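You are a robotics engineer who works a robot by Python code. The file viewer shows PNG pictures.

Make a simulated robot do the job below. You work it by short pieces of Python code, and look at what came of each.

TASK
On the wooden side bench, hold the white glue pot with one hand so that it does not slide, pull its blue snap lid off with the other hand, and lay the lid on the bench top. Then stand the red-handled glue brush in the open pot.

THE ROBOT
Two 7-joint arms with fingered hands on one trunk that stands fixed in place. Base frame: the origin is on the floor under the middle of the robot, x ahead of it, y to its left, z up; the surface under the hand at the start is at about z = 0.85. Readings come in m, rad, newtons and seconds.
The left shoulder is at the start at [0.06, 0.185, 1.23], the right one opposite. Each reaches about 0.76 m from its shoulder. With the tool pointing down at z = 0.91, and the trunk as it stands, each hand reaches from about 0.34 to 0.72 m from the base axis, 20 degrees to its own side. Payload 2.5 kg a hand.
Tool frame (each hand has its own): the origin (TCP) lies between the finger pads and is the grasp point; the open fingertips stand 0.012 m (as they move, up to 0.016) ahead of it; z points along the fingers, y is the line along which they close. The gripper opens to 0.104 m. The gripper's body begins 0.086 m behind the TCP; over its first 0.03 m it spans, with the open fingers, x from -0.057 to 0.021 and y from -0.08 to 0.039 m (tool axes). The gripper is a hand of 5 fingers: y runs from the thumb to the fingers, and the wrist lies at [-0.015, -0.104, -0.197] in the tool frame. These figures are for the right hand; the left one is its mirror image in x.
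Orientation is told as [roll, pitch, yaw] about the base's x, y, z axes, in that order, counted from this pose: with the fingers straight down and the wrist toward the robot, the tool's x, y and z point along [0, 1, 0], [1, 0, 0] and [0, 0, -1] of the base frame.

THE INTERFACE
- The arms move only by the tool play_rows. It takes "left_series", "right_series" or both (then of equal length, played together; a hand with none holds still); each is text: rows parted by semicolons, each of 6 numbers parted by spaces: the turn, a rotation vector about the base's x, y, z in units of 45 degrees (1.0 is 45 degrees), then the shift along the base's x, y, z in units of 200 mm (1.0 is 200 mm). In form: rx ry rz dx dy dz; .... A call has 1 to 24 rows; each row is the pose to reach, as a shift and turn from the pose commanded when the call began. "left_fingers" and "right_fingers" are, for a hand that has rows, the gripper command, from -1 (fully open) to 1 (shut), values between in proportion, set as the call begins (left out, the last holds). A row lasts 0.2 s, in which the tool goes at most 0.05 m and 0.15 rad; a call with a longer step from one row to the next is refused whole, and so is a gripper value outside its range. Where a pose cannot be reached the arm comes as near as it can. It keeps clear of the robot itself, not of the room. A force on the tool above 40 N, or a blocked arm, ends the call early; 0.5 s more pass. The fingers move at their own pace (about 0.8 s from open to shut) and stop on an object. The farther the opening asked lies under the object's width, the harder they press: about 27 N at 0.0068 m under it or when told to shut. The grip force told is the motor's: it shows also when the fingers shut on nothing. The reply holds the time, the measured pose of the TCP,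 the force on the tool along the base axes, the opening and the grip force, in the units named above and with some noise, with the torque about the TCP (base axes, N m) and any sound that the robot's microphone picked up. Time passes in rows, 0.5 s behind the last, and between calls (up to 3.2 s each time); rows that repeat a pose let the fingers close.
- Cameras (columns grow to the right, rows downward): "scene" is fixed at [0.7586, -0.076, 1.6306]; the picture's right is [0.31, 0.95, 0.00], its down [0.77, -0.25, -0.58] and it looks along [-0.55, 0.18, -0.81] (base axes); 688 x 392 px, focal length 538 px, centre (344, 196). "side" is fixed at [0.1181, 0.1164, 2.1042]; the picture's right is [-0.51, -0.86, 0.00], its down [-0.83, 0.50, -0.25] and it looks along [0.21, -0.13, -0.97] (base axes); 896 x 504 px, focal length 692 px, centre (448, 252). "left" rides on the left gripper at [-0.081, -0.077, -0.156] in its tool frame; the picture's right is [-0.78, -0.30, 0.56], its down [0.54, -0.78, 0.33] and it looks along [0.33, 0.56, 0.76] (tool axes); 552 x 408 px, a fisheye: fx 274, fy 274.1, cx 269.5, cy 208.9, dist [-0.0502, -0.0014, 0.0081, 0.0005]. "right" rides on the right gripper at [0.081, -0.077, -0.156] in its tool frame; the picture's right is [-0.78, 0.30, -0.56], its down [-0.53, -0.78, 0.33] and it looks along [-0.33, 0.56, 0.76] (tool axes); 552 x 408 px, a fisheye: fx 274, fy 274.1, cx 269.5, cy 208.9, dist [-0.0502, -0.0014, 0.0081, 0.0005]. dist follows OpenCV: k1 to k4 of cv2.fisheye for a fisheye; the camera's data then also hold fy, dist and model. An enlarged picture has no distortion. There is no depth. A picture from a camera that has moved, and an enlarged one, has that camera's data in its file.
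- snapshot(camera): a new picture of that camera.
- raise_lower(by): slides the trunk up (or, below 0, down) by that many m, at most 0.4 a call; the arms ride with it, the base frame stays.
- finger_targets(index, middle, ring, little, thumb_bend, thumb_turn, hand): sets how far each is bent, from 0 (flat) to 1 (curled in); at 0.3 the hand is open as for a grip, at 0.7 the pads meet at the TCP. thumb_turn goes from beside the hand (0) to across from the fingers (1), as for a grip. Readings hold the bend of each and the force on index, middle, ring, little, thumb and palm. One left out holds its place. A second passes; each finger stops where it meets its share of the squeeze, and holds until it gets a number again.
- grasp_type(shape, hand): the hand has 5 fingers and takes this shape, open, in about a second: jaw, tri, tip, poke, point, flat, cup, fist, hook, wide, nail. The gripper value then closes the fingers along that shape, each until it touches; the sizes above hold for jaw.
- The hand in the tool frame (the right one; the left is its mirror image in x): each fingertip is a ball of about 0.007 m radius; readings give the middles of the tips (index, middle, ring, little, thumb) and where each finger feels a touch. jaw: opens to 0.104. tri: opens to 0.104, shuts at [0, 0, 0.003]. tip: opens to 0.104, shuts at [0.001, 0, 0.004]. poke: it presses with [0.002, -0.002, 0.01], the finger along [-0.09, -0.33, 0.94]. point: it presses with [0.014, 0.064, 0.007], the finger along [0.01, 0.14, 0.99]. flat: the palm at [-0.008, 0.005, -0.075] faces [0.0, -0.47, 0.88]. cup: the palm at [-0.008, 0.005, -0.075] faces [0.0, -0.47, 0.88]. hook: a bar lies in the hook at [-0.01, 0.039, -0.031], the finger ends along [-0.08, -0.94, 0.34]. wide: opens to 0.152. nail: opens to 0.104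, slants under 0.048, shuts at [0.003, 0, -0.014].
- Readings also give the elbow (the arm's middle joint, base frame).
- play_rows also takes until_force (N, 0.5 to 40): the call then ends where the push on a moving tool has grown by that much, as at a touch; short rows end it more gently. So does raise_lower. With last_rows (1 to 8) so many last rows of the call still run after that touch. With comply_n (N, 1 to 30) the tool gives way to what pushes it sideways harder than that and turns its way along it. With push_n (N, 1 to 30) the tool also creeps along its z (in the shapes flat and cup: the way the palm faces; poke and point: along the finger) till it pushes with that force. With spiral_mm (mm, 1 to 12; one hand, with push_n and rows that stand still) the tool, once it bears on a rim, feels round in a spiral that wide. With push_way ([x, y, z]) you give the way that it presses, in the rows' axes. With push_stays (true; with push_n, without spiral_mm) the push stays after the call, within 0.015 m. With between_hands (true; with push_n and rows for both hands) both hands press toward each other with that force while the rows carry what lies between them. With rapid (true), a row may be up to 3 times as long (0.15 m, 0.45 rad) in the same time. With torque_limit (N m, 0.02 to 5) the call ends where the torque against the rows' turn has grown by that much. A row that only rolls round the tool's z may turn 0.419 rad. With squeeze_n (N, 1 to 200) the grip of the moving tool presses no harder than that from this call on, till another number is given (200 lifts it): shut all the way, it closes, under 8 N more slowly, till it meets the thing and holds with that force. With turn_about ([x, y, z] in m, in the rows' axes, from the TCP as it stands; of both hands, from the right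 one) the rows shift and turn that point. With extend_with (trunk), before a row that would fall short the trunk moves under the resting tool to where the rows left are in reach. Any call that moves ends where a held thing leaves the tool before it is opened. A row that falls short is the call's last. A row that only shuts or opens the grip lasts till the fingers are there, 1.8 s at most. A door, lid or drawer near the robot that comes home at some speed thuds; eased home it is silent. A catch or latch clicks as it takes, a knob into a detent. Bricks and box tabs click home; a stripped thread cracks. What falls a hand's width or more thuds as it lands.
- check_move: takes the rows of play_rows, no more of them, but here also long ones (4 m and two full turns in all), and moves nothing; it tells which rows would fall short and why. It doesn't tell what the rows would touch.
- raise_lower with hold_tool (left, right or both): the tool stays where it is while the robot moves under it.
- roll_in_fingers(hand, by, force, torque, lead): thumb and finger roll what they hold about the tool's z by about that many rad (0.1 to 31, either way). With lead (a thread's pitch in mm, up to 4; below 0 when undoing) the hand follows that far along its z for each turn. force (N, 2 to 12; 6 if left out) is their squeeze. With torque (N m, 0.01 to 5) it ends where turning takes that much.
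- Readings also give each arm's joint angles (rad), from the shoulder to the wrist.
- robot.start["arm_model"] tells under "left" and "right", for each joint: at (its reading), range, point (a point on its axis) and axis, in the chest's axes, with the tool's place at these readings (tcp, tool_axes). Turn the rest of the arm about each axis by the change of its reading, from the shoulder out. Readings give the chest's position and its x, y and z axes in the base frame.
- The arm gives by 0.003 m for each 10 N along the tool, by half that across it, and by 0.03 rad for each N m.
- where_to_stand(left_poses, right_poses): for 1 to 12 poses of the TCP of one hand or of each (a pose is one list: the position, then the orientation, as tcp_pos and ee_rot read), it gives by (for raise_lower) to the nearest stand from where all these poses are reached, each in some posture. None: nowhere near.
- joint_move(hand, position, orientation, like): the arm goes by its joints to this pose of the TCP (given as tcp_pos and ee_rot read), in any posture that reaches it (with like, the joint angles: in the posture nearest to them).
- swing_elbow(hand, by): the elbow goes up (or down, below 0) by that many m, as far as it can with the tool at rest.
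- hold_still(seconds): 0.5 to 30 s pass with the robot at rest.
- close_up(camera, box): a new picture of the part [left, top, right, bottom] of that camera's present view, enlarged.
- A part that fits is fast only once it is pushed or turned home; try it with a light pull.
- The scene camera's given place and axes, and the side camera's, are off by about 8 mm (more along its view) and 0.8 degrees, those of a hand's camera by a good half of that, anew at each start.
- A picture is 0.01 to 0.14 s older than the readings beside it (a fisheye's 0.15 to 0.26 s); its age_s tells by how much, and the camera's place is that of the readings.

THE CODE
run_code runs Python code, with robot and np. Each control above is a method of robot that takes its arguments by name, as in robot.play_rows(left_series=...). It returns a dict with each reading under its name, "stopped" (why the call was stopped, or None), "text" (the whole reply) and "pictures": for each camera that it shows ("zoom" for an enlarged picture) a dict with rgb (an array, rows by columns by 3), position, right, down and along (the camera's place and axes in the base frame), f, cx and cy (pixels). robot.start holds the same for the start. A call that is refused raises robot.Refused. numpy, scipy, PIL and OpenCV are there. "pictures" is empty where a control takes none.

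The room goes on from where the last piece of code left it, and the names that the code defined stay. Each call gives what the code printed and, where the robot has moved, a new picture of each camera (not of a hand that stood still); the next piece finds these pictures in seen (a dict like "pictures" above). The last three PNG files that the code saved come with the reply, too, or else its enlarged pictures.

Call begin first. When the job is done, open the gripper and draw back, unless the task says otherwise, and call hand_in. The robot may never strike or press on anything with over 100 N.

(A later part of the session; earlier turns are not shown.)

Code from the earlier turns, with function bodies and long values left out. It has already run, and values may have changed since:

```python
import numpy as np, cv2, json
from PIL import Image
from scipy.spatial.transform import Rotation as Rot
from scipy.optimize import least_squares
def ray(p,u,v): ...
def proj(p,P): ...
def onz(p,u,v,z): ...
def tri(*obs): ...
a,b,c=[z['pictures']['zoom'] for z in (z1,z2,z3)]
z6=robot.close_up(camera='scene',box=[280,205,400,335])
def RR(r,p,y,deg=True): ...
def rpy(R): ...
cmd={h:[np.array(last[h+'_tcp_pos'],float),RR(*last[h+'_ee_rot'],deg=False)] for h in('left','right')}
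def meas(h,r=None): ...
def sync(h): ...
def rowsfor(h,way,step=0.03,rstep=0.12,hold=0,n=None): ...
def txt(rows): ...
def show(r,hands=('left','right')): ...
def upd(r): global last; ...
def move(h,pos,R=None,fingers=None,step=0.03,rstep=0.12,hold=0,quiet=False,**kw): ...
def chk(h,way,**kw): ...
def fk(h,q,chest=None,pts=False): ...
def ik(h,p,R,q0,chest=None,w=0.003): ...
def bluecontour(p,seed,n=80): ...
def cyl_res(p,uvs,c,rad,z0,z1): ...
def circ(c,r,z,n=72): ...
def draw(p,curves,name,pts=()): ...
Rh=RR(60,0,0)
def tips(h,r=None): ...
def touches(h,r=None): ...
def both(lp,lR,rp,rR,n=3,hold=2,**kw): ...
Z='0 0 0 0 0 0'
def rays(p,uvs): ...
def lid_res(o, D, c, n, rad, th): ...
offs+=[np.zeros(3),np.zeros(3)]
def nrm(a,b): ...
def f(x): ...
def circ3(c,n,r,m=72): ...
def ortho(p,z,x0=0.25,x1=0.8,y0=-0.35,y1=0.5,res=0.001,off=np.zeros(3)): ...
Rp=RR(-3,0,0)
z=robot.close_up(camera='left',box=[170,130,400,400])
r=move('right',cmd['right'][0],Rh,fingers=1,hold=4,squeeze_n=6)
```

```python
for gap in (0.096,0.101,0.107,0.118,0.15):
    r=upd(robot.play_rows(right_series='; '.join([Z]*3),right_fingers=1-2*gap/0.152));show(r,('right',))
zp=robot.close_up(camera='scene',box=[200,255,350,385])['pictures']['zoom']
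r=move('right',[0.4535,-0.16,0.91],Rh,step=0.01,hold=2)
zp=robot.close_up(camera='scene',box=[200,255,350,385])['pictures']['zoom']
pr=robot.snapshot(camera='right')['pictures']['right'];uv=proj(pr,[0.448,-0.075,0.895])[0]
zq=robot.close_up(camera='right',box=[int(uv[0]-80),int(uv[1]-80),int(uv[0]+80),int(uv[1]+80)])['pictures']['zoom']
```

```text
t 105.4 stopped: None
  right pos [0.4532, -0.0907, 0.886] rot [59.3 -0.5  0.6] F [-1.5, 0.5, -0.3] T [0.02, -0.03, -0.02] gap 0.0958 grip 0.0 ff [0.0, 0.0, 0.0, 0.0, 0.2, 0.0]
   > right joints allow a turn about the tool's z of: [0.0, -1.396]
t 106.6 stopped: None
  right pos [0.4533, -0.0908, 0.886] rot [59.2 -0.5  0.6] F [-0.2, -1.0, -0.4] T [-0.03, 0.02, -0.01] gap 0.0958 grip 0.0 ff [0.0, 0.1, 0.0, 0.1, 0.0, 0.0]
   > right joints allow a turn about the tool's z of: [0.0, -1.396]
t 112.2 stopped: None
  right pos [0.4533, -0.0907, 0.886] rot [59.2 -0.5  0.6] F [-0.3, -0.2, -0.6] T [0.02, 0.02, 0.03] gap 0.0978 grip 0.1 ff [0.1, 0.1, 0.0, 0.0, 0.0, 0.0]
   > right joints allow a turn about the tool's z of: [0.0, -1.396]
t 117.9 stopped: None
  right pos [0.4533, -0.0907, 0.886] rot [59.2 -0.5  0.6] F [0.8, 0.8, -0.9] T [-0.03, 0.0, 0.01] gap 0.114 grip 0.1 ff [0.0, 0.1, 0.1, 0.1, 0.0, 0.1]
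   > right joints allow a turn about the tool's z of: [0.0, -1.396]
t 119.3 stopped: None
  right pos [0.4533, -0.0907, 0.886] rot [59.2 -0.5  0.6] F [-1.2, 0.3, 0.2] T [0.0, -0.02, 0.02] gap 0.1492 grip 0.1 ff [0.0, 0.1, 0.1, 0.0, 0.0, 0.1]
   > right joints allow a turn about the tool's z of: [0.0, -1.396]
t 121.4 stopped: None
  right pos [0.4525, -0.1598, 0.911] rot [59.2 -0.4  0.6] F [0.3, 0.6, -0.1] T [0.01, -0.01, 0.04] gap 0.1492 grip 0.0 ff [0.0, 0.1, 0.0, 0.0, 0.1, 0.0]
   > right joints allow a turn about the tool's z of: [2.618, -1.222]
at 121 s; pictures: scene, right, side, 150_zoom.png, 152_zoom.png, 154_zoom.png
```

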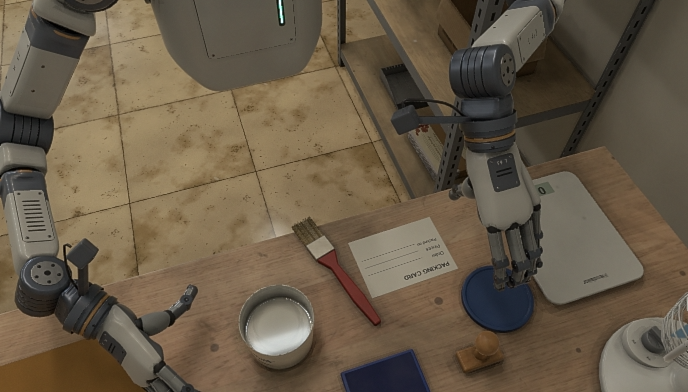

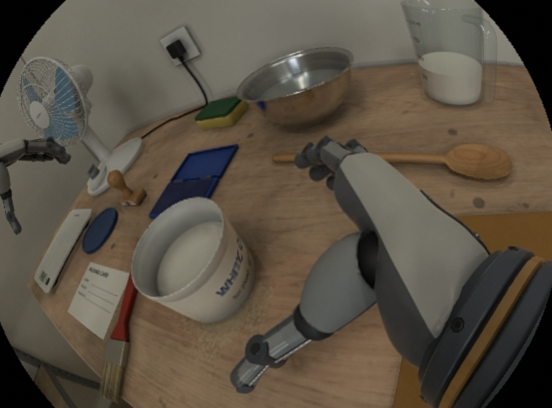

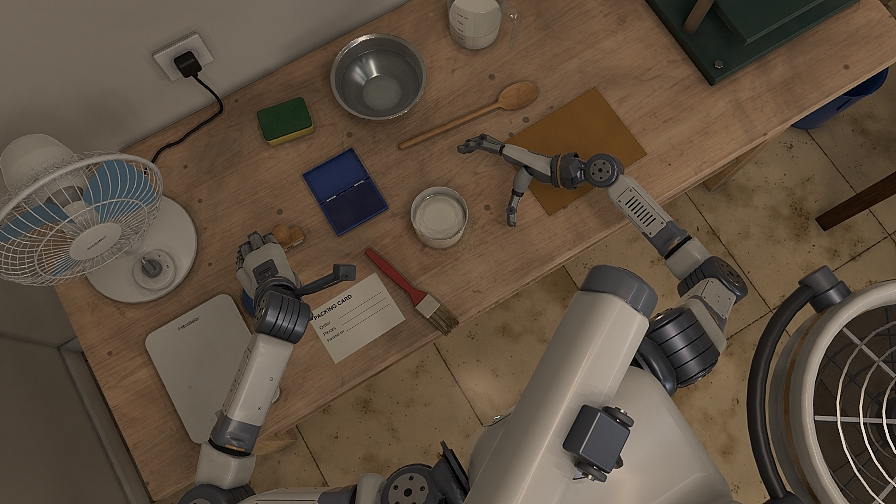

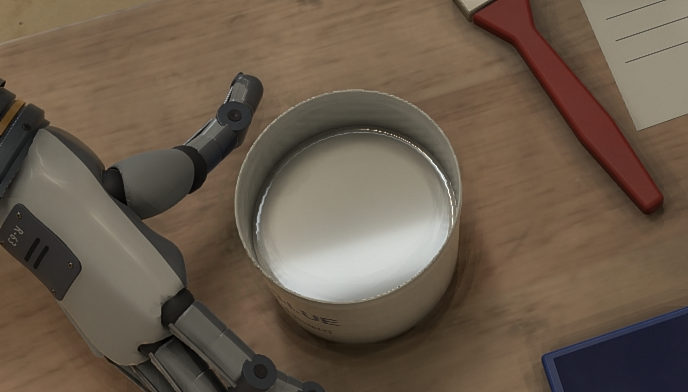

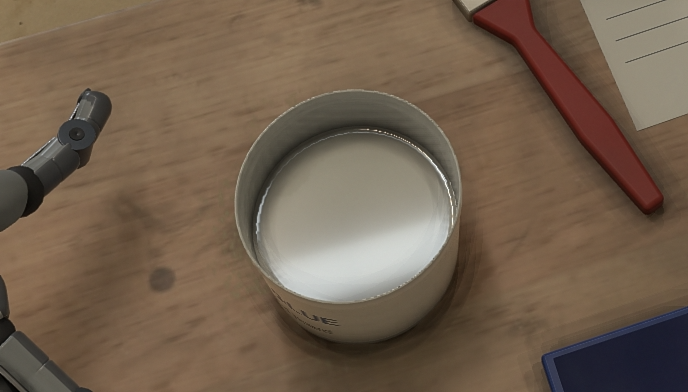

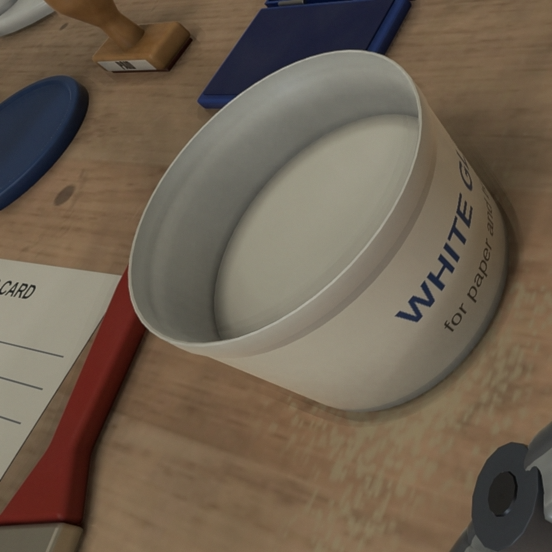

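```python
r=move('right',[0.45,-0.25,0.95],Rh,step=0.015,quiet=True)
r=upd(robot.grasp_type(shape='jaw',hand='left'))
Rb=RR(0,0,-74)
Rrel=RR(0,-70,0)@np.eye(3)
def Rtilt(t,yaw):  # pick orientation turned by t deg about the closing line, then yawed
    return Rot.from_euler('z',yaw,degrees=True).as_matrix()@Rot.from_euler('y',-t,degrees=True).as_matrix()@RR(0,0,-90)
print(Rtilt(0,16)-Rb);print(Rtilt(70,0))
chk('left',[([0.42,0.06,0.96],Rb),([0.42,0.058,0.865],Rb),([0.42,0.058,1.0],Rb),([0.47,0.0,1.12],Rtilt(70,0)),([0.52,-0.07,1.1],Rtilt(75,0)),([0.52,-0.07,1.0],Rtilt(70,0))],step=0.05,rstep=0.3)
r=move('left',[0.42,0.06,0.95],Rb,step=0.02,rstep=0.1,fingers=0.1,hold=2)
print(r['left_fingertips'],r['left_joint angles'])
pl=robot.snapshot(camera='left')['pictures']['left']
print(proj(pl,[[0.477,0.074,0.855],[0.262,0.012,0.855]]))
```

```text
[[ 0.  0.  0.]
 [ 0. -0.  0.]
 [ 0.  0. -0.]]
[[ 0.342   0.      0.9397]
 [ 0.     -1.      0.    ]
 [ 0.9397  0.     -0.342 ]]
every row is in reach
left fingertips at the last pose, as now bent (base frame): [[0.52, -0.13, 0.993], [0.527, -0.131, 1.009], [0.529, -0.131, 1.026], [0.516, -0.127, 1.047], [0.52, -0.011, 0.998]]
t 127.3 stopped: None
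  left pos [0.4196, 0.0603, 0.9505] rot [  0.1   0.6 -74.1] F [-0.5, -0.8, 0.9] T [0.01, -0.03, 0.01] gap 0.0468 grip 0.1 ff [0.0, 0.1, 0.0, 0.0, 0.1, 0.0]
   > left joints allow a turn about the tool's z of: [2.793, -1.745]
[[-0.006, 0.031, 0.004], [0.0109, 0.0299, 0.004], [0.0278, 0.0319, -0.0006], [0.0431, 0.033, -0.0118], [-0.0004, -0.0327, 0.0028]] [1.011, 0.78, -1.147, 1.827, 1.429, -1.077, -0.398]
[[274.7891 296.2159]
 [457.2026 181.9466]]
at 127 s; pictures: scene, right, left, side
```

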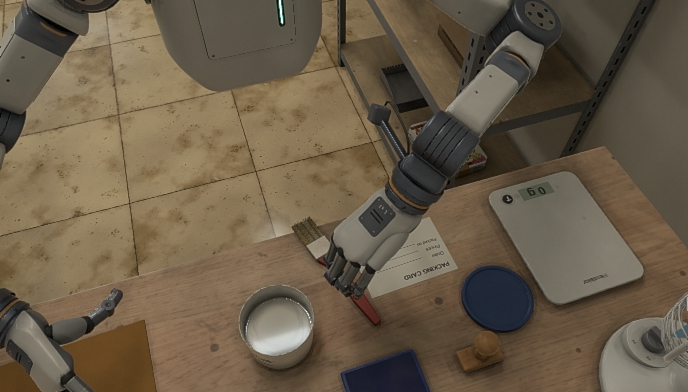

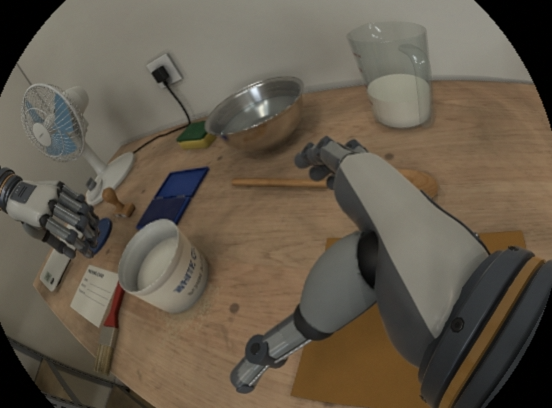

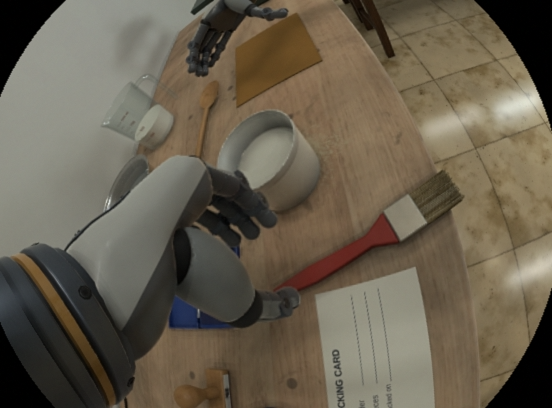

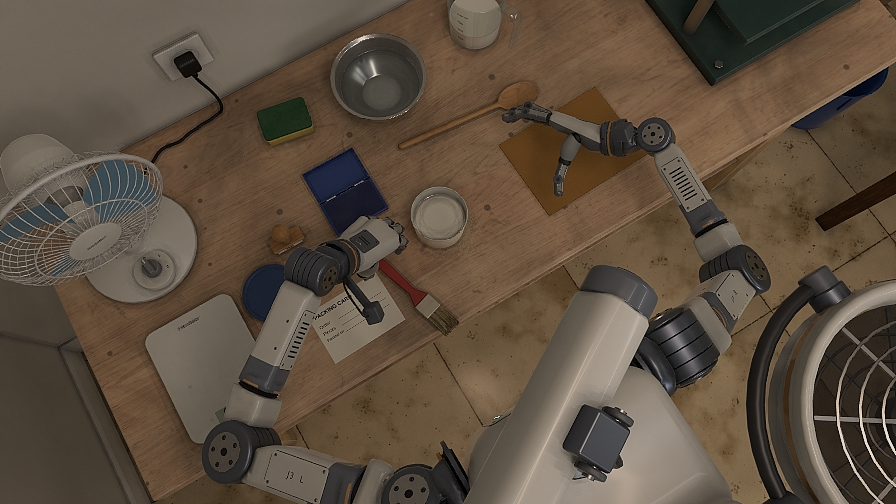

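```python
zb=robot.close_up(camera='left',box=[260,130,480,350])['pictures']['zoom']
pr=robot.snapshot(camera='right')['pictures']['right']
zc=robot.close_up(camera='right',box=[70,250,170,380])['pictures']['zoom']
B6=z6['pictures']['zoom']
pp=dict(B6);pp['position']=B6['position']+offs[0]
im=ortho(pp,0.858,x0=0.24,x1=0.5,y0=-0.03,y1=0.12,res=0.0004)
im2=ortho(zb,0.858,x0=0.24,x1=0.5,y0=-0.03,y1=0.12,res=0.0004)
pq=dict(b);pq['position']=b['position']+offs[1]
im3=ortho(pq,0.858,x0=0.24,x1=0.5,y0=-0.03,y1=0.12,res=0.0004)
Image.fromarray(np.hstack([im,im2,im3])).save('o1.png');Image.fromarray(zb['rgb']).save('o2.png');Image.fromarray(zc['rgb']).save('o3.png')
ps=dict(zp);ps['position']=zp['position']+offs[0]
rim=np.array([onz(ps,u,v,0.924) for u,v in [(235,205),(250,145),(295,103),(355,90),(420,110),(457,160),(455,225),(410,280),(340,303),(265,272)]])
s=least_squares(lambda x:np.hypot(rim[:,0]-x[0],rim[:,1]-x[1])-x[2],[0.45,-0.07,0.05]);print('rim',s.x,s.fun)
```

```text
rim [ 0.4506 -0.0696  0.0519] [-0.0003  0.0008  0.0007 -0.0008 -0.0006  0.0001  0.0005 -0.      0.0002 -0.0007]
at 127 s; pictures: o1.png, o2.png, o3.png
```

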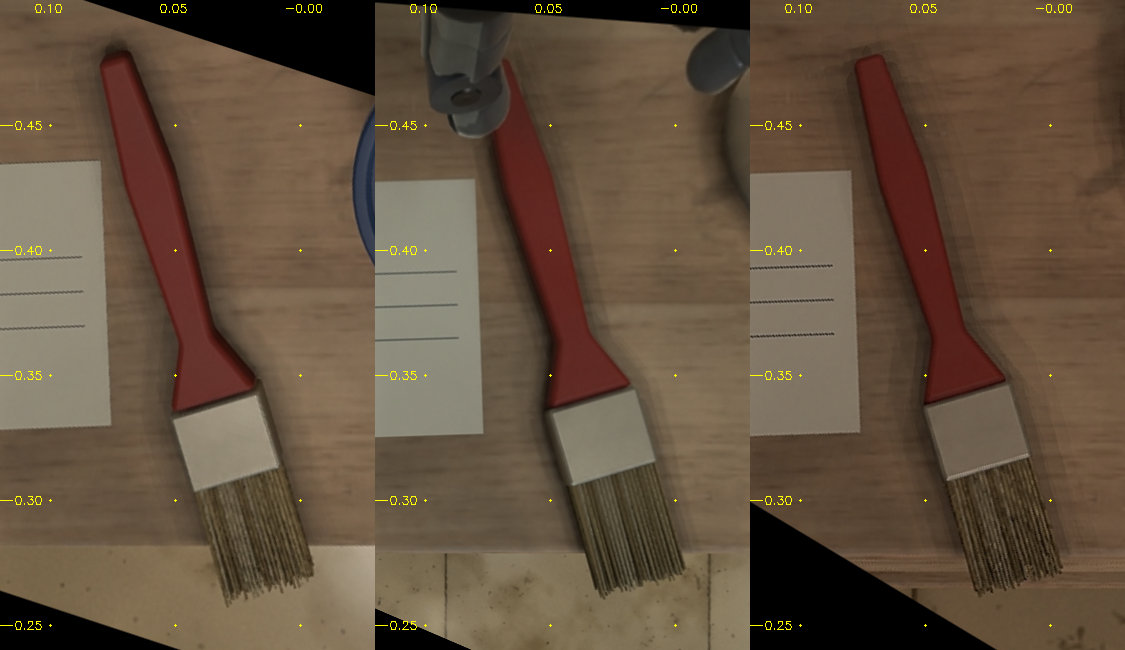

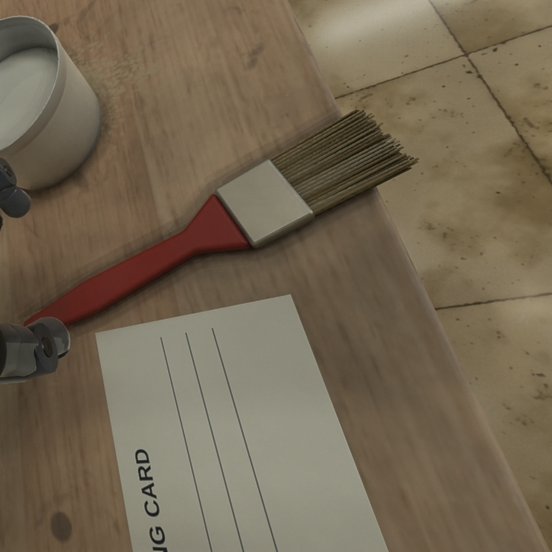

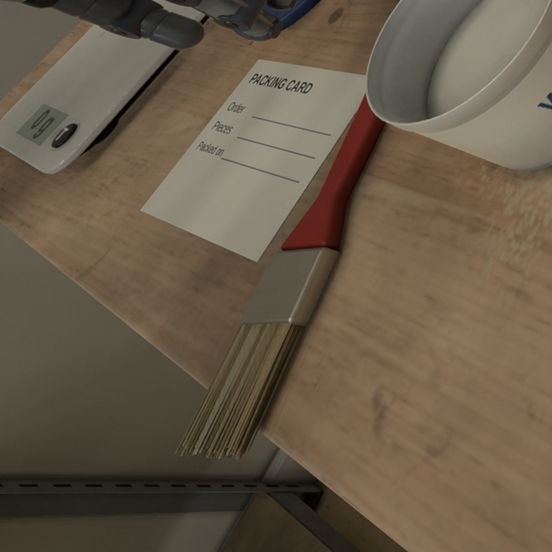

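```python
Pc=np.array([0.4506,-0.0696])
Rb=Rtilt(0,15.7)
r=move('left',[0.407,0.0527,0.88],Rb,step=0.01,fingers=0.36,hold=2)
print(r['left_fingertips']);print(tips('left'))
r=move('left',[0.407,0.0527,0.857],Rb,step=0.0012,until_force=2)
print(tips('left'),touches('left',r))
z=robot.close_up(camera='left',box=[200,170,380,350])
z=robot.close_up(camera='scene',box=[290,220,400,335])
```

```text
t 129.4 stopped: None
  left pos [0.4074, 0.0528, 0.8789] rot [  0.1   0.6 -74.1] F [-0.7, -0.4, 0.4] T [-0.01, -0.01, 0.02] gap 0.0349 grip 0.0 ff [0.0, 0.0, 0.0, 0.0, 0.0, 0.0]
   > left joints allow a turn about the tool's z of: [2.793, -2.094]
[[-0.0062, 0.0236, 0.0038], [0.0119, 0.0235, 0.0037], [0.0289, 0.0253, 0.0004], [0.0435, 0.0259, -0.0126], [0.0002, -0.0251, 0.0028]]
[[0.4079 0.0284 0.8749]
 [0.4253 0.0335 0.875 ]
 [0.4421 0.0364 0.8783]
 [0.4563 0.0397 0.8913]
 [0.4007 0.077  0.8764]]
t 133.4 stopped: stopped in row 17 (left hand): the force on the tool changed by as much as was asked; the commanded pose now lies on the row's line, as far along as the tool got
  left pos [0.4063, 0.0528, 0.8609] rot [  0.    0.6 -74.1] F [-0.6, 0.0, 1.2] T [-0.01, 0.05, 0.0] gap 0.0346 grip 0.0 ff [0.2, 0.1, 0.1, 0.0, 0.4, 0.0]
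   > left joints allow a turn about the tool's z of: [2.618, -2.094]
   > stopped in row 17 (left hand): the force on the tool changed by as much as was asked; the commanded pose now lies on the row's line, as far along as the tool got
[[0.4068 0.0284 0.8569]
 [0.4242 0.0335 0.857 ]
 [0.441  0.0364 0.8602]
 [0.4553 0.0397 0.8732]
 [0.3996 0.077  0.8584]] [None, None, None, None, array([0.3952, 0.0791, 0.8494])]
at 133 s; pictures: scene, left, side, 167_zoom.png, 168_zoom.png
```

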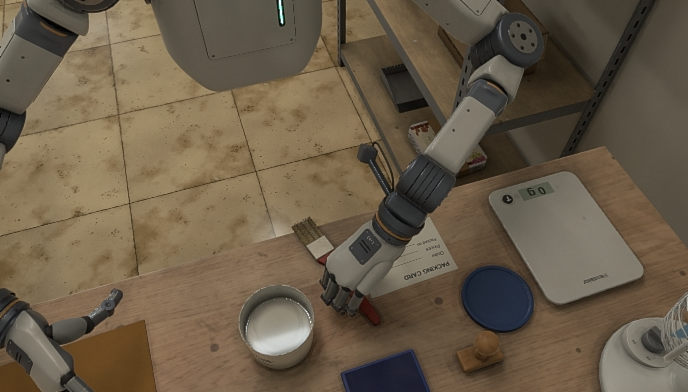

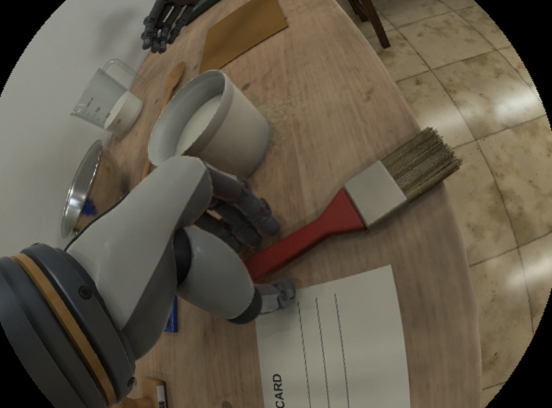

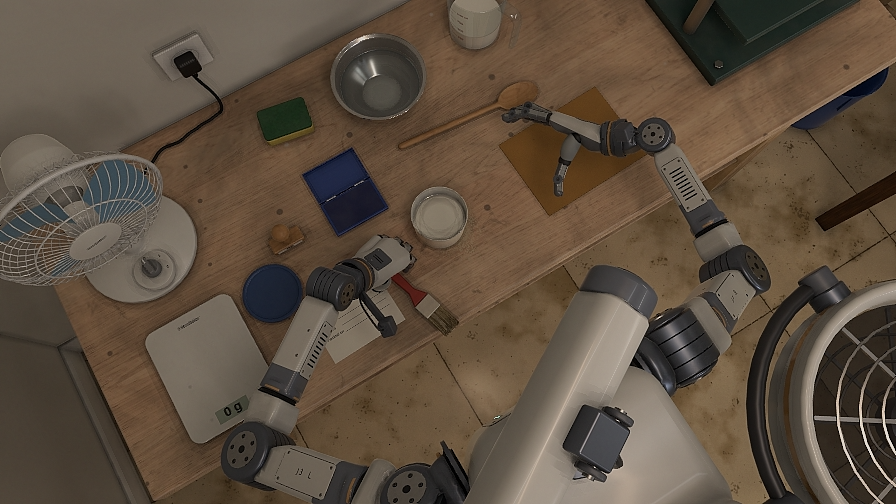

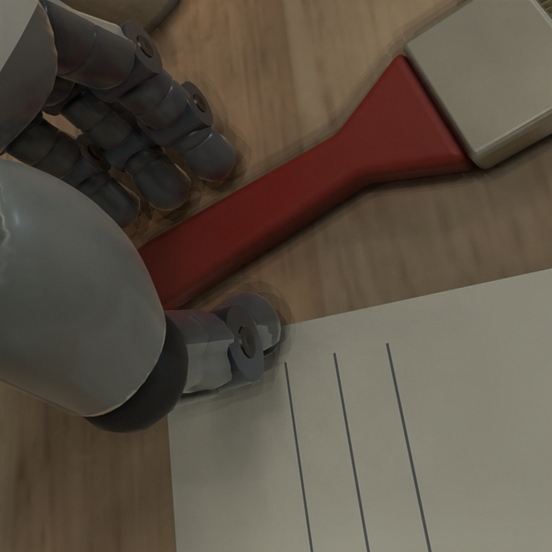

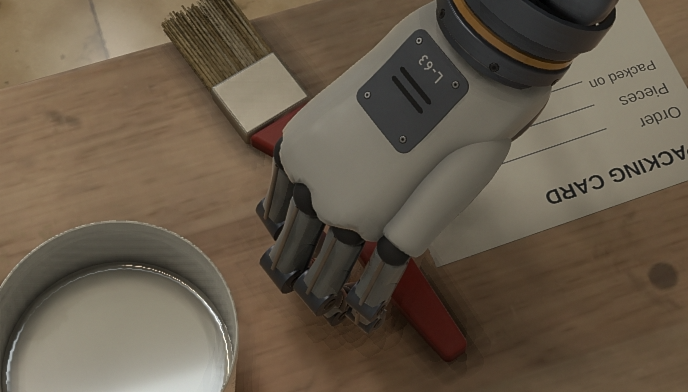

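```python
r=upd(robot.play_rows(left_series='; '.join([Z]*7),left_fingers=1,squeeze_n=7));show(r,('left',));print(r['left_fingertips'],r.get('left_touch'))
r=upd(robot.play_rows(left_series='; '.join([Z]*4),left_fingers=1,squeeze_n=12));show(r,('left',));print(r['left_fingertips'],r.get('left_touch'))
sync('left')
z=robot.close_up(camera='left',box=[200,100,480,380])
r=move('left',cmd['left'][0]+[0,0,0.014],None,step=0.002,hold=2);print(r['left_fingertips'],r.get('left_touch'))
z=robot.close_up(camera='left',box=[200,100,480,380])
z=robot.close_up(camera='right',box=[60,230,180,390])
```

```text
t 135.3 stopped: None
  left pos [0.4064, 0.0526, 0.8611] rot [  0.    0.5 -74.1] F [-0.3, -0.6, 0.1] T [-0.02, 0.04, 0.01] gap 0.0194 grip 6.7 ff [4.6, 1.9, 0.6, 0.1, 6.0, 0.0]
   > left joints allow a turn about the tool's z of: [2.618, -2.094]
[[-0.0064, 0.018, 0.0033], [0.0112, 0.0147, 0.0043], [0.028, 0.0118, -0.0001], [0.0429, 0.0133, -0.0123], [-0.0009, -0.0188, 0.0033]] [[-0.0074, 0.013, 0.0062], [0.0116, 0.009, 0.0038], [0.0265, 0.0067, 0.0004], None, [-0.0007, -0.0142, 0.003]]
t 136.2 stopped: None
  left pos [0.4064, 0.0528, 0.8609] rot [  0.1   0.5 -74.1] F [0.0, -0.8, 0.0] T [-0.02, -0.01, 0.02] gap 0.0186 grip 12.1 ff [6.9, 4.1, 0.9, 0.0, 11.3, 0.0]
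   > left joints allow a turn about the tool's z of: [2.618, -2.094]
[[-0.0064, 0.018, 0.0033], [0.0105, 0.0142, 0.0043], [0.028, 0.0118, -0.0001], [0.0428, 0.0115, -0.0126], [-0.0009, -0.0188, 0.0033]] [[-0.0068, 0.0111, 0.0039], [0.0102, 0.0087, 0.0046], [0.0269, 0.0066, 0.001], None, [-0.0016, -0.0133, 0.003]]
t 138.1 stopped: None
  left pos [0.406, 0.0526, 0.8765] rot [  0.1   0.6 -74.1] F [-0.8, 0.1, -0.9] T [0.03, 0.02, -0.03] gap 0.0184 grip 12.9 ff [6.2, 4.0, 1.2, 0.0, 11.4, 0.1]
   > left joints allow a turn about the tool's z of: [2.793, -2.094]
[[-0.0064, 0.018, 0.0033], [0.0105, 0.0142, 0.0043], [0.028, 0.0118, -0.0001], [0.0428, 0.0115, -0.0126], [-0.0009, -0.0188, 0.0033]] [[-0.007, 0.0122, 0.0045], [0.0097, 0.0087, 0.0041], [0.0265, 0.007, 0.0007], None, [-0.0009, -0.0127, 0.0029]]
at 138 s; pictures: scene, left, side, 172_zoom.png, 174_zoom.png, 175_zoom.png
```

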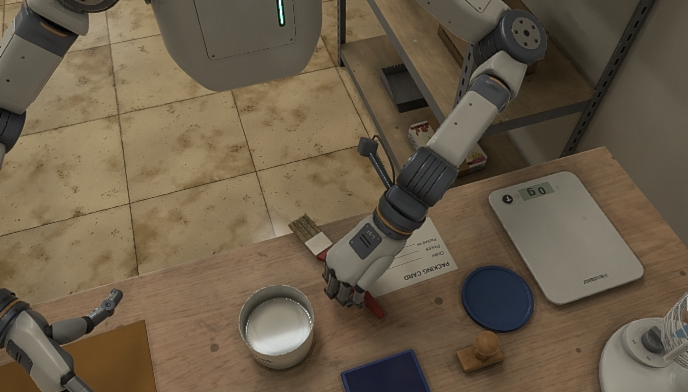

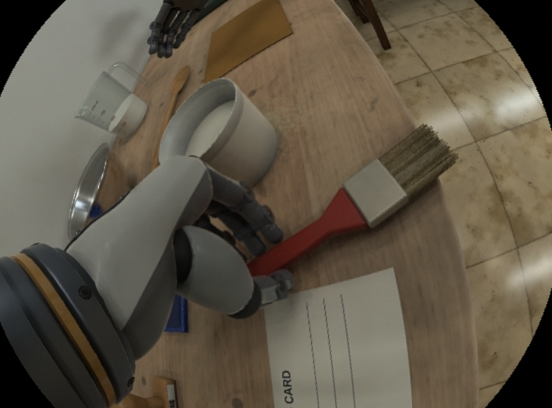

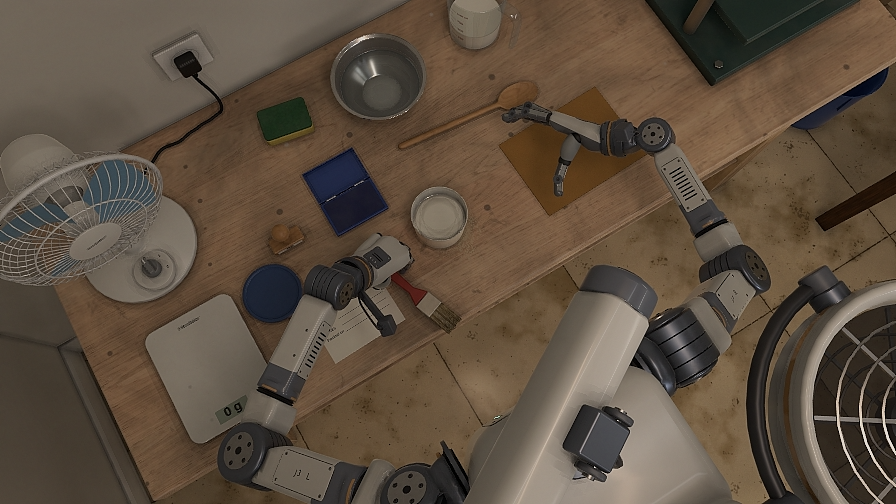

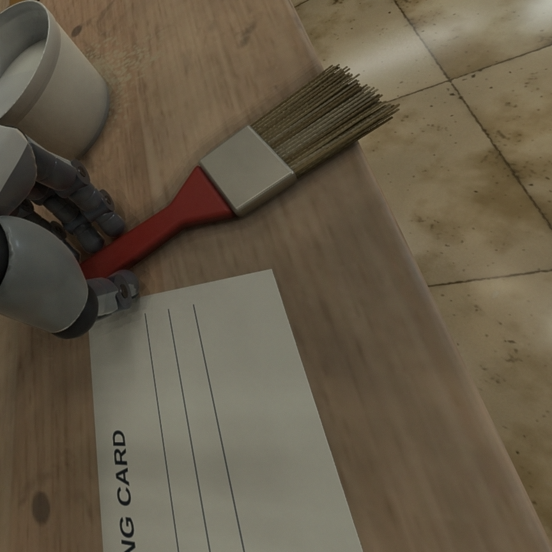

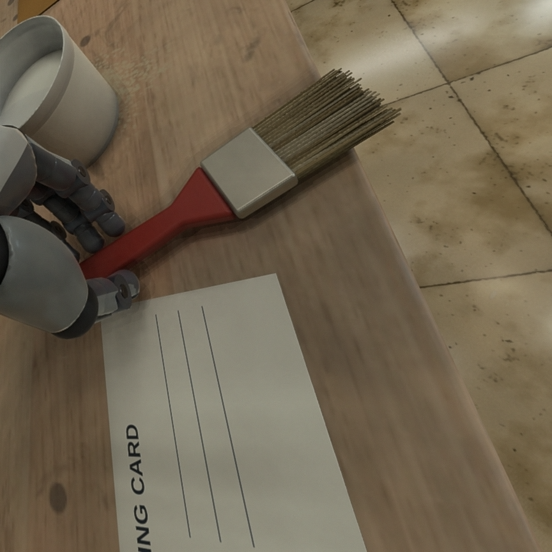

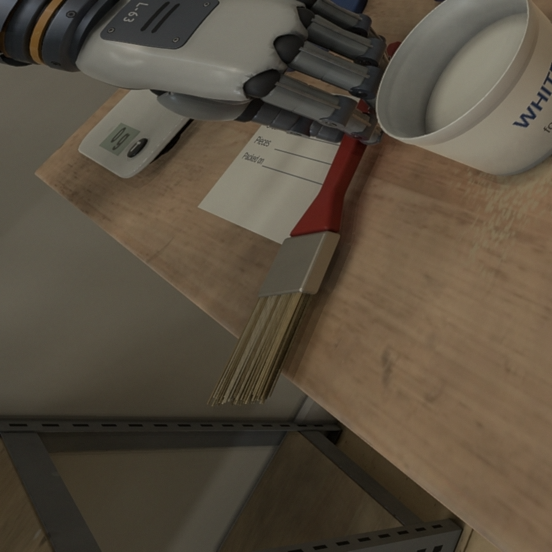

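```python
r=move('left',[0.44,0.058,0.95],Rtilt(10,15.7),step=0.008,rstep=0.04);print(r.get('left_touch'))
r=move('left',[0.48,0.05,1.04],Rtilt(45,10),step=0.008,rstep=0.05);print(r.get('left_touch'))
r=move('left',[0.50,0.02,1.10],Rtilt(75,0),step=0.008,rstep=0.05,hold=2);print(r.get('left_touch'),r['left_joint angles'],r['left_elbow'])
zb=robot.close_up(camera='left',box=[200,100,480,380])['pictures']['zoom']
```

```text
t 140.6 stopped: None
  left pos [0.4393, 0.0579, 0.9518] rot [  9.7  -0.4 -74.3] F [-0.3, 0.0, -1.1] T [0.05, -0.05, 0.05] gap 0.0184 grip 11.7 ff [6.3, 3.9, 1.2, 0.0, 11.5, 0.0]
   > left joints allow a turn about the tool's z of: [2.967, -2.094]
[[-0.0072, 0.012, 0.0039], [0.0099, 0.0096, 0.0041], [0.0274, 0.0065, 0.0007], None, [-0.0015, -0.0131, 0.0024]]
t 143.7 stopped: None
  left pos [0.4806, 0.0498, 1.0413] rot [ 44.9   0.  -80.3] F [-0.1, 0.1, -0.8] T [0.01, -0.04, 0.02] gap 0.0183 grip 11.7 ff [6.3, 4.3, 1.0, 0.1, 11.4, 0.0]
   > left joints allow a turn about the tool's z of: [4.014, -2.269]
[[-0.007, 0.0122, 0.0039], [0.0099, 0.0089, 0.0039], [0.0263, 0.0067, 0.0017], None, [-0.0008, -0.0134, 0.003]]
t 146.6 stopped: None
  left pos [0.4995, 0.0194, 1.1007] rot [ 75.1   0.1 -90.4] F [0.6, -0.9, -1.0] T [0.03, 0.01, 0.0] gap 0.0183 grip 12.0 ff [6.2, 4.2, 0.9, 0.0, 11.4, 0.0]
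   > left joints allow a turn about the tool's z of: [3.665, -1.222]
[[-0.0071, 0.012, 0.0048], [0.0097, 0.0096, 0.0045], [0.0264, 0.007, 0.0022], None, [-0.0016, -0.0125, 0.0028]] [0.974, 0.81, -1.176, 2.236, 0.19, -0.754, -0.384] [0.2284, 0.3681, 1.1233]
at 147 s; pictures: scene, left, side, 180_zoom.png
```

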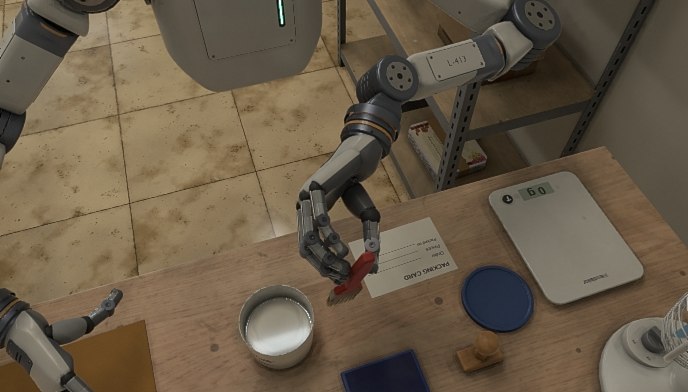

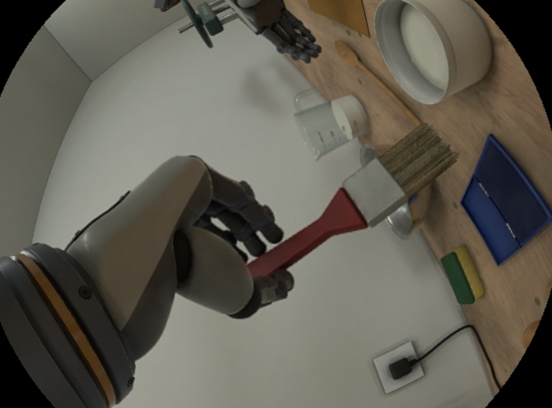

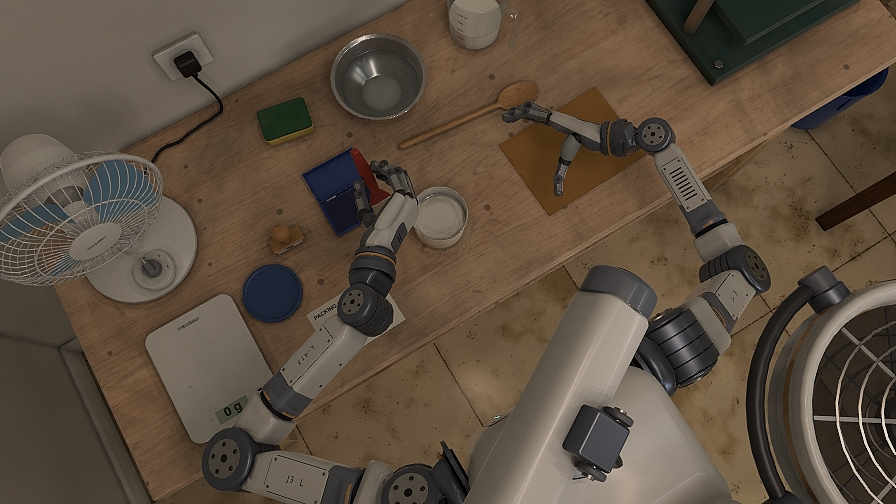

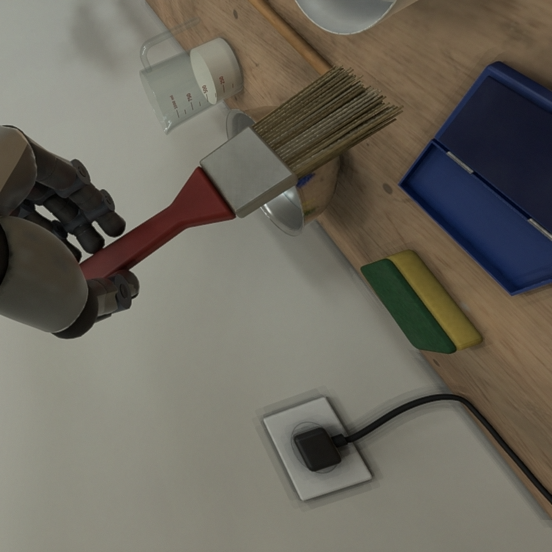

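```python
p,R=meas('left')
def intool(pic,u,v,zt):
    o,d=ray(pic,u,v);o=R.T@(o-p);d=R.T@d;return o+d*(zt-o[2])/d[2]
for nm,u,v in [('tipA',335,67),('tipB',400,110),('ferr',249,125),('ferr',297,178),('ferr',200,164),('ferr',240,214)]:
    print(nm,intool(zb,u,v,0.003))
tipT=np.array([-0.146,0.002,0.007])
Rs=Rtilt(76,0)
def tcp_for(tip,R): return np.array(tip)-R@tipT
r=move('left',tcp_for([Pc[0]+0.012,Pc[1],0.945],Rs),Rs,step=0.01,hold=2)
def brushlines():
    p,R=meas('left');Q=np.array([[-0.146,-0.0155,0.007],[-0.146,0.0195,0.007],[-0.068,0.0185,0.0065],[-0.045,0.007,0.006],[0.073,0.003,0.005],[0.073,-0.009,0.005],[-0.045,-0.006,0.006],[-0.068,-0.0165,0.0065],[-0.146,-0.0155,0.007]])
    return p+Q@R.T
def look3():
    global za,zb2,zc2
    za=robot.close_up(camera='scene',box=[190,220,380,392])['pictures']['zoom']
    pr=robot.snapshot(camera='right')['pictures']['right'];uv=proj(pr,[Pc[0]+0.02,Pc[1],0.95])[0]
    zc2=robot.close_up(camera='right',box=[max(0,int(uv[0]-90)),int(uv[1]-90),int(uv[0]+90),int(uv[1]+90)])['pictures']['zoom']
    zb2=robot.close_up(camera='left',box=[280,60,540,320])['pictures']['zoom']
    for pic,nm,of in ((za,'o1.png',offs[0]),(zc2,'o2.png',np.zeros(3)),(zb2,'o3.png',np.zeros(3))):
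        draw(pic,[brushlines()-of,circ(Pc,0.0519,0.924)-of],nm)
look3()
```

```text
tipA [-0.1416  0.0205  0.003 ]
tipB [-0.1448 -0.0138  0.003 ]
ferr [-0.0976  0.0199  0.003 ]
ferr [-0.0994 -0.0172  0.003 ]
ferr [-0.0672  0.0164  0.003 ]
ferr [-0.0707 -0.0186  0.003 ]
t 149.1 stopped: None
  left pos [0.4909, -0.0666, 1.0895] rot [ 75.9  -0.1 -90.2] F [-0.2, 0.7, -0.6] T [-0.01, 0.03, -0.03] gap 0.0183 grip 12.1 ff [6.2, 4.3, 1.0, 0.0, 11.4, 0.0]
   > left joints allow a turn about the tool's z of: [2.967, -1.047]
at 149 s; pictures: scene, left, side, o1.png, o2.png, o3.png
```

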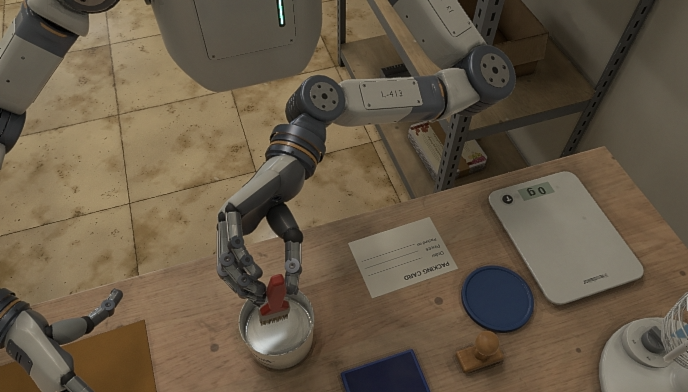

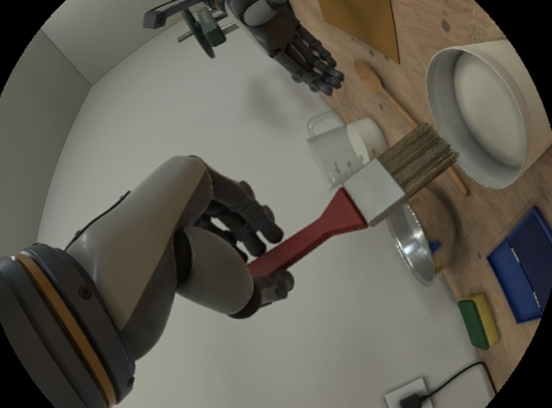

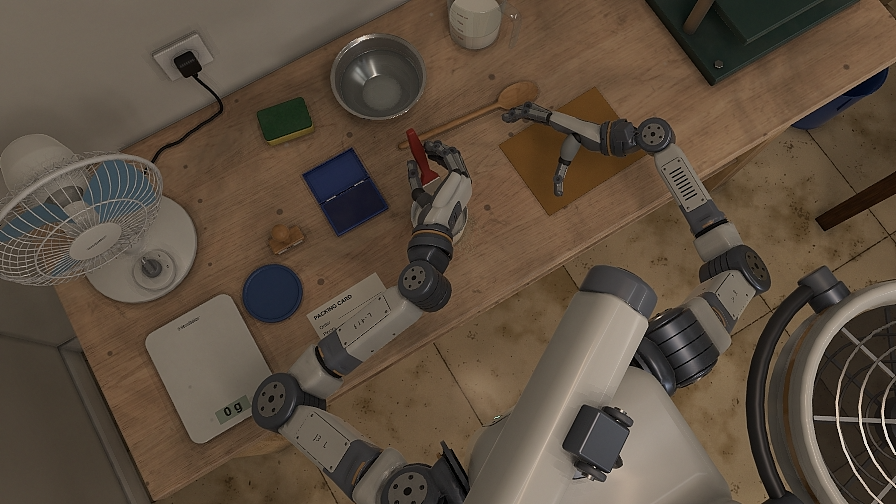

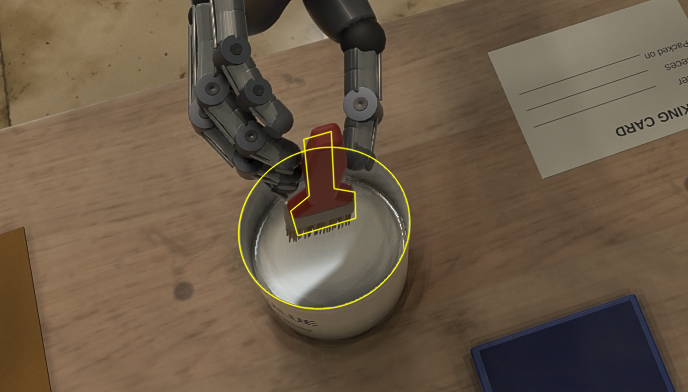

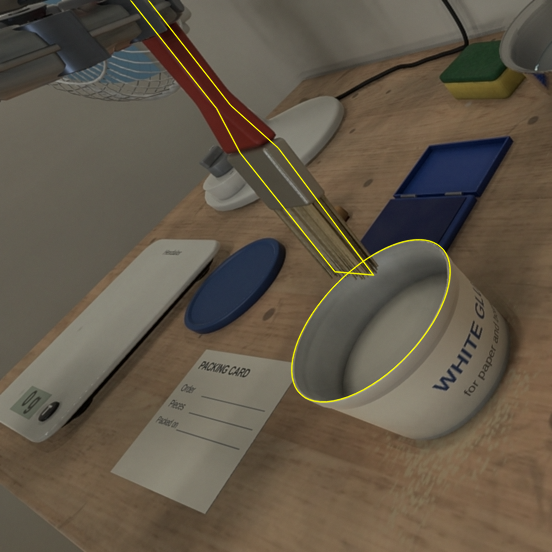

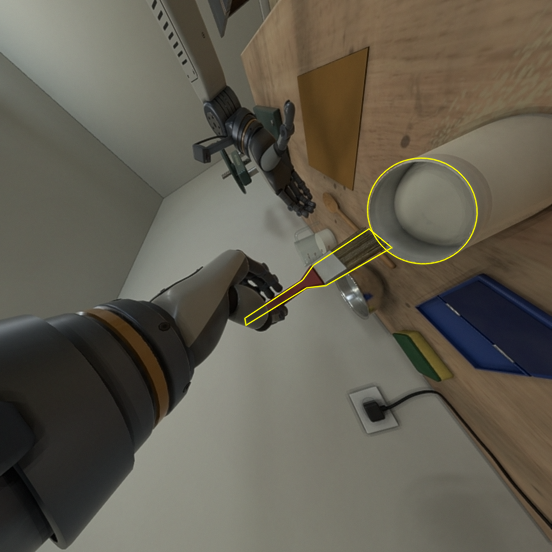

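```python
Rs=Rot.from_euler('x',2,degrees=True).as_matrix()@Rtilt(76,0)
tipT=np.array([-0.146,0.003,0.007])
r=move('left',tcp_for([Pc[0]+0.016,Pc[1],0.905],Rs),Rs,step=0.005)
r=move('left',tcp_for([Pc[0]+0.019,Pc[1],0.866],Rs),Rs,step=0.003,until_force=3)
if not r['stopped']:
    r=move('left',tcp_for([Pc[0]+0.020,Pc[1],0.846],Rs),Rs,step=0.001,until_force=2)
p,R=meas('left');print('tip',p+R@tipT,r.get('left_touch'))
look3()
```

```text
t 151.3 stopped: None
  left pos [0.4949, -0.0734, 1.0505] rot [ 75.9   2.2 -90.2] F [-0.9, -0.2, 0.2] T [0.01, -0.05, 0.01] gap 0.0183 grip 12.0 ff [6.3, 4.3, 0.9, 0.1, 11.3, 0.0]
   > left joints allow a turn about the tool's z of: [2.793, -0.873]
t 154.6 stopped: None
  left pos [0.4976, -0.0733, 1.0108] rot [ 75.6   2.1 -90.2] F [0.3, 0.4, 0.2] T [-0.03, 0.01, -0.04] gap 0.0184 grip 12.3 ff [5.9, 3.9, 1.7, 0.0, 11.3, 0.0]
   > left joints allow a turn about the tool's z of: [2.793, -0.698]
t 158.2 stopped: stopped in row 15 (left hand): the force on the tool changed by as much as was asked; the commanded pose now lies on the row's line, as far along as the tool got
  left pos [0.4987, -0.0723, 0.9984] rot [ 75.6   2.1 -90.2] F [0.8, 0.6, 1.1] T [0.02, -0.01, -0.01] gap 0.0178 grip 12.3 ff [6.1, 3.9, 2.4, 0.1, 11.9, 0.0]
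   > left joints allow a turn about the tool's z of: [2.793, -0.698]
   > stopped in row 15 (left hand): the force on the tool changed by as much as was asked; the commanded pose now lies on the row's line, as far along as the tool got
tip [ 0.4693 -0.0699  0.8552] [[-0.0071, 0.0123, 0.0042], [0.0111, 0.0086, 0.0035], [0.0265, 0.0073, 0.002], None, [-0.0004, -0.0138, 0.0029]]
at 158 s; pictures: scene, left, side, o1.png, o2.png, o3.png
```

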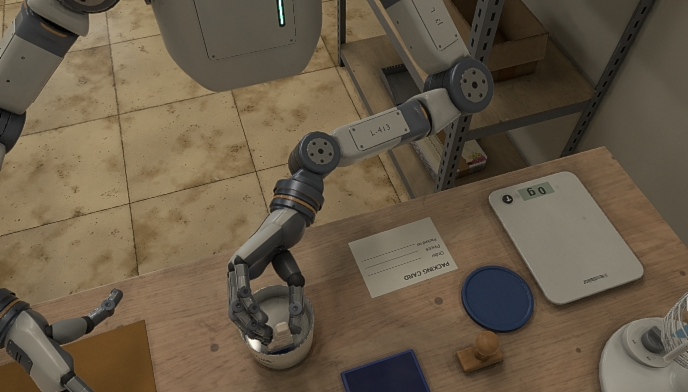

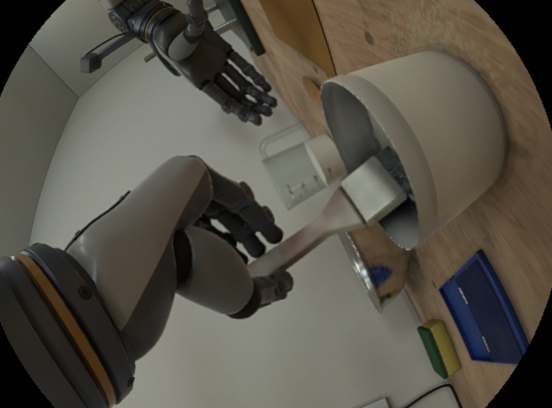

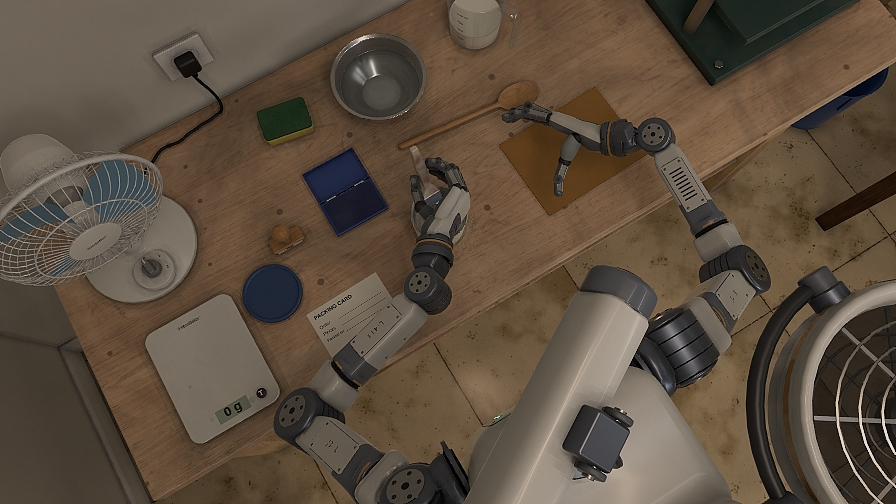

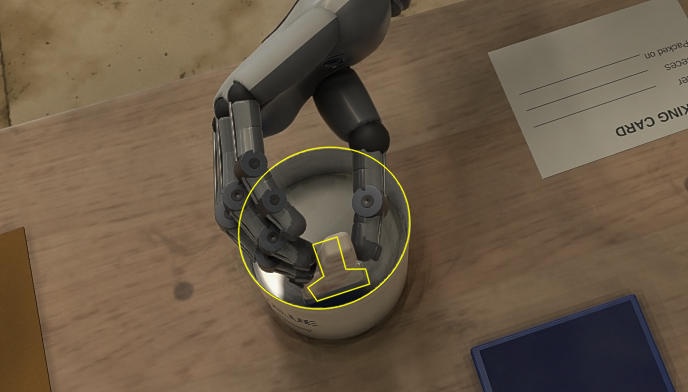

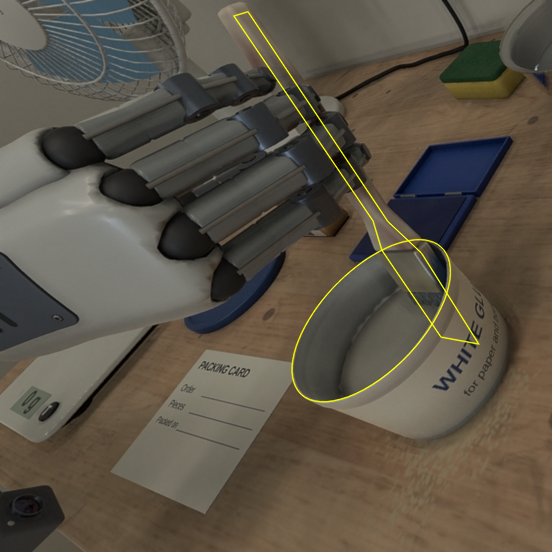

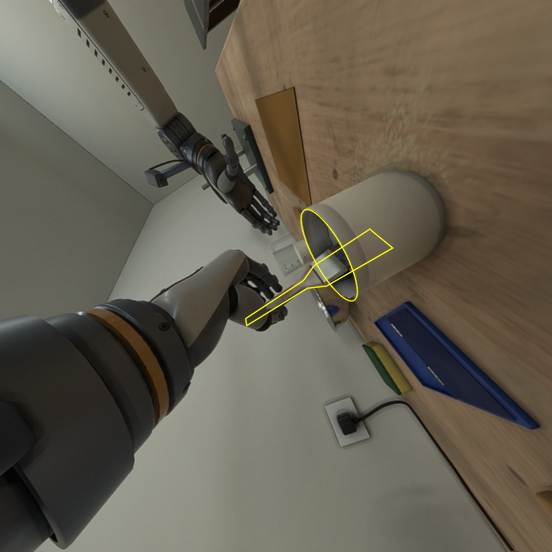

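```python
r=upd(robot.hold_still(seconds=2));show(r,('left',))
sync('left')
r=move('left',cmd['left'][0]+[0.0035,0,0.0003],None,step=0.001,hold=4)
p,R=meas('left');print('tip',p+R@tipT,r.get('left_touch'))
z=robot.close_up(camera='scene',box=[225,275,330,375])
z=robot.close_up(camera='right',box=[95,160,235,320])
```

```text
t 160.2 stopped: None
  left pos [0.4988, -0.0722, 0.9984] rot [ 75.6   2.1 -90.2] F [0.6, -0.4, 1.6] T [-0.01, 0.01, 0.01] gap 0.0178 grip 12.0 ff [6.1, 3.8, 2.3, 0.1, 11.9, 0.0]
t 161.8 stopped: None
  left pos [0.5014, -0.0719, 0.9992] rot [ 75.7   2.2 -90.2] F [-0.1, 0.8, -0.1] T [-0.01, 0.02, -0.01] gap 0.0179 grip 12.7 ff [6.3, 3.4, 2.0, 0.0, 11.8, 0.0]
   > left joints allow a turn about the tool's z of: [2.793, -0.698]
tip [ 0.4721 -0.0694  0.856 ] [[-0.0072, 0.0107, 0.0045], [0.0115, 0.0087, 0.0039], [0.0273, 0.0054, 0.0027], None, [-0.0004, -0.0139, 0.0028]]
at 162 s; pictures: scene, side, 198_zoom.png, 199_zoom.png
```

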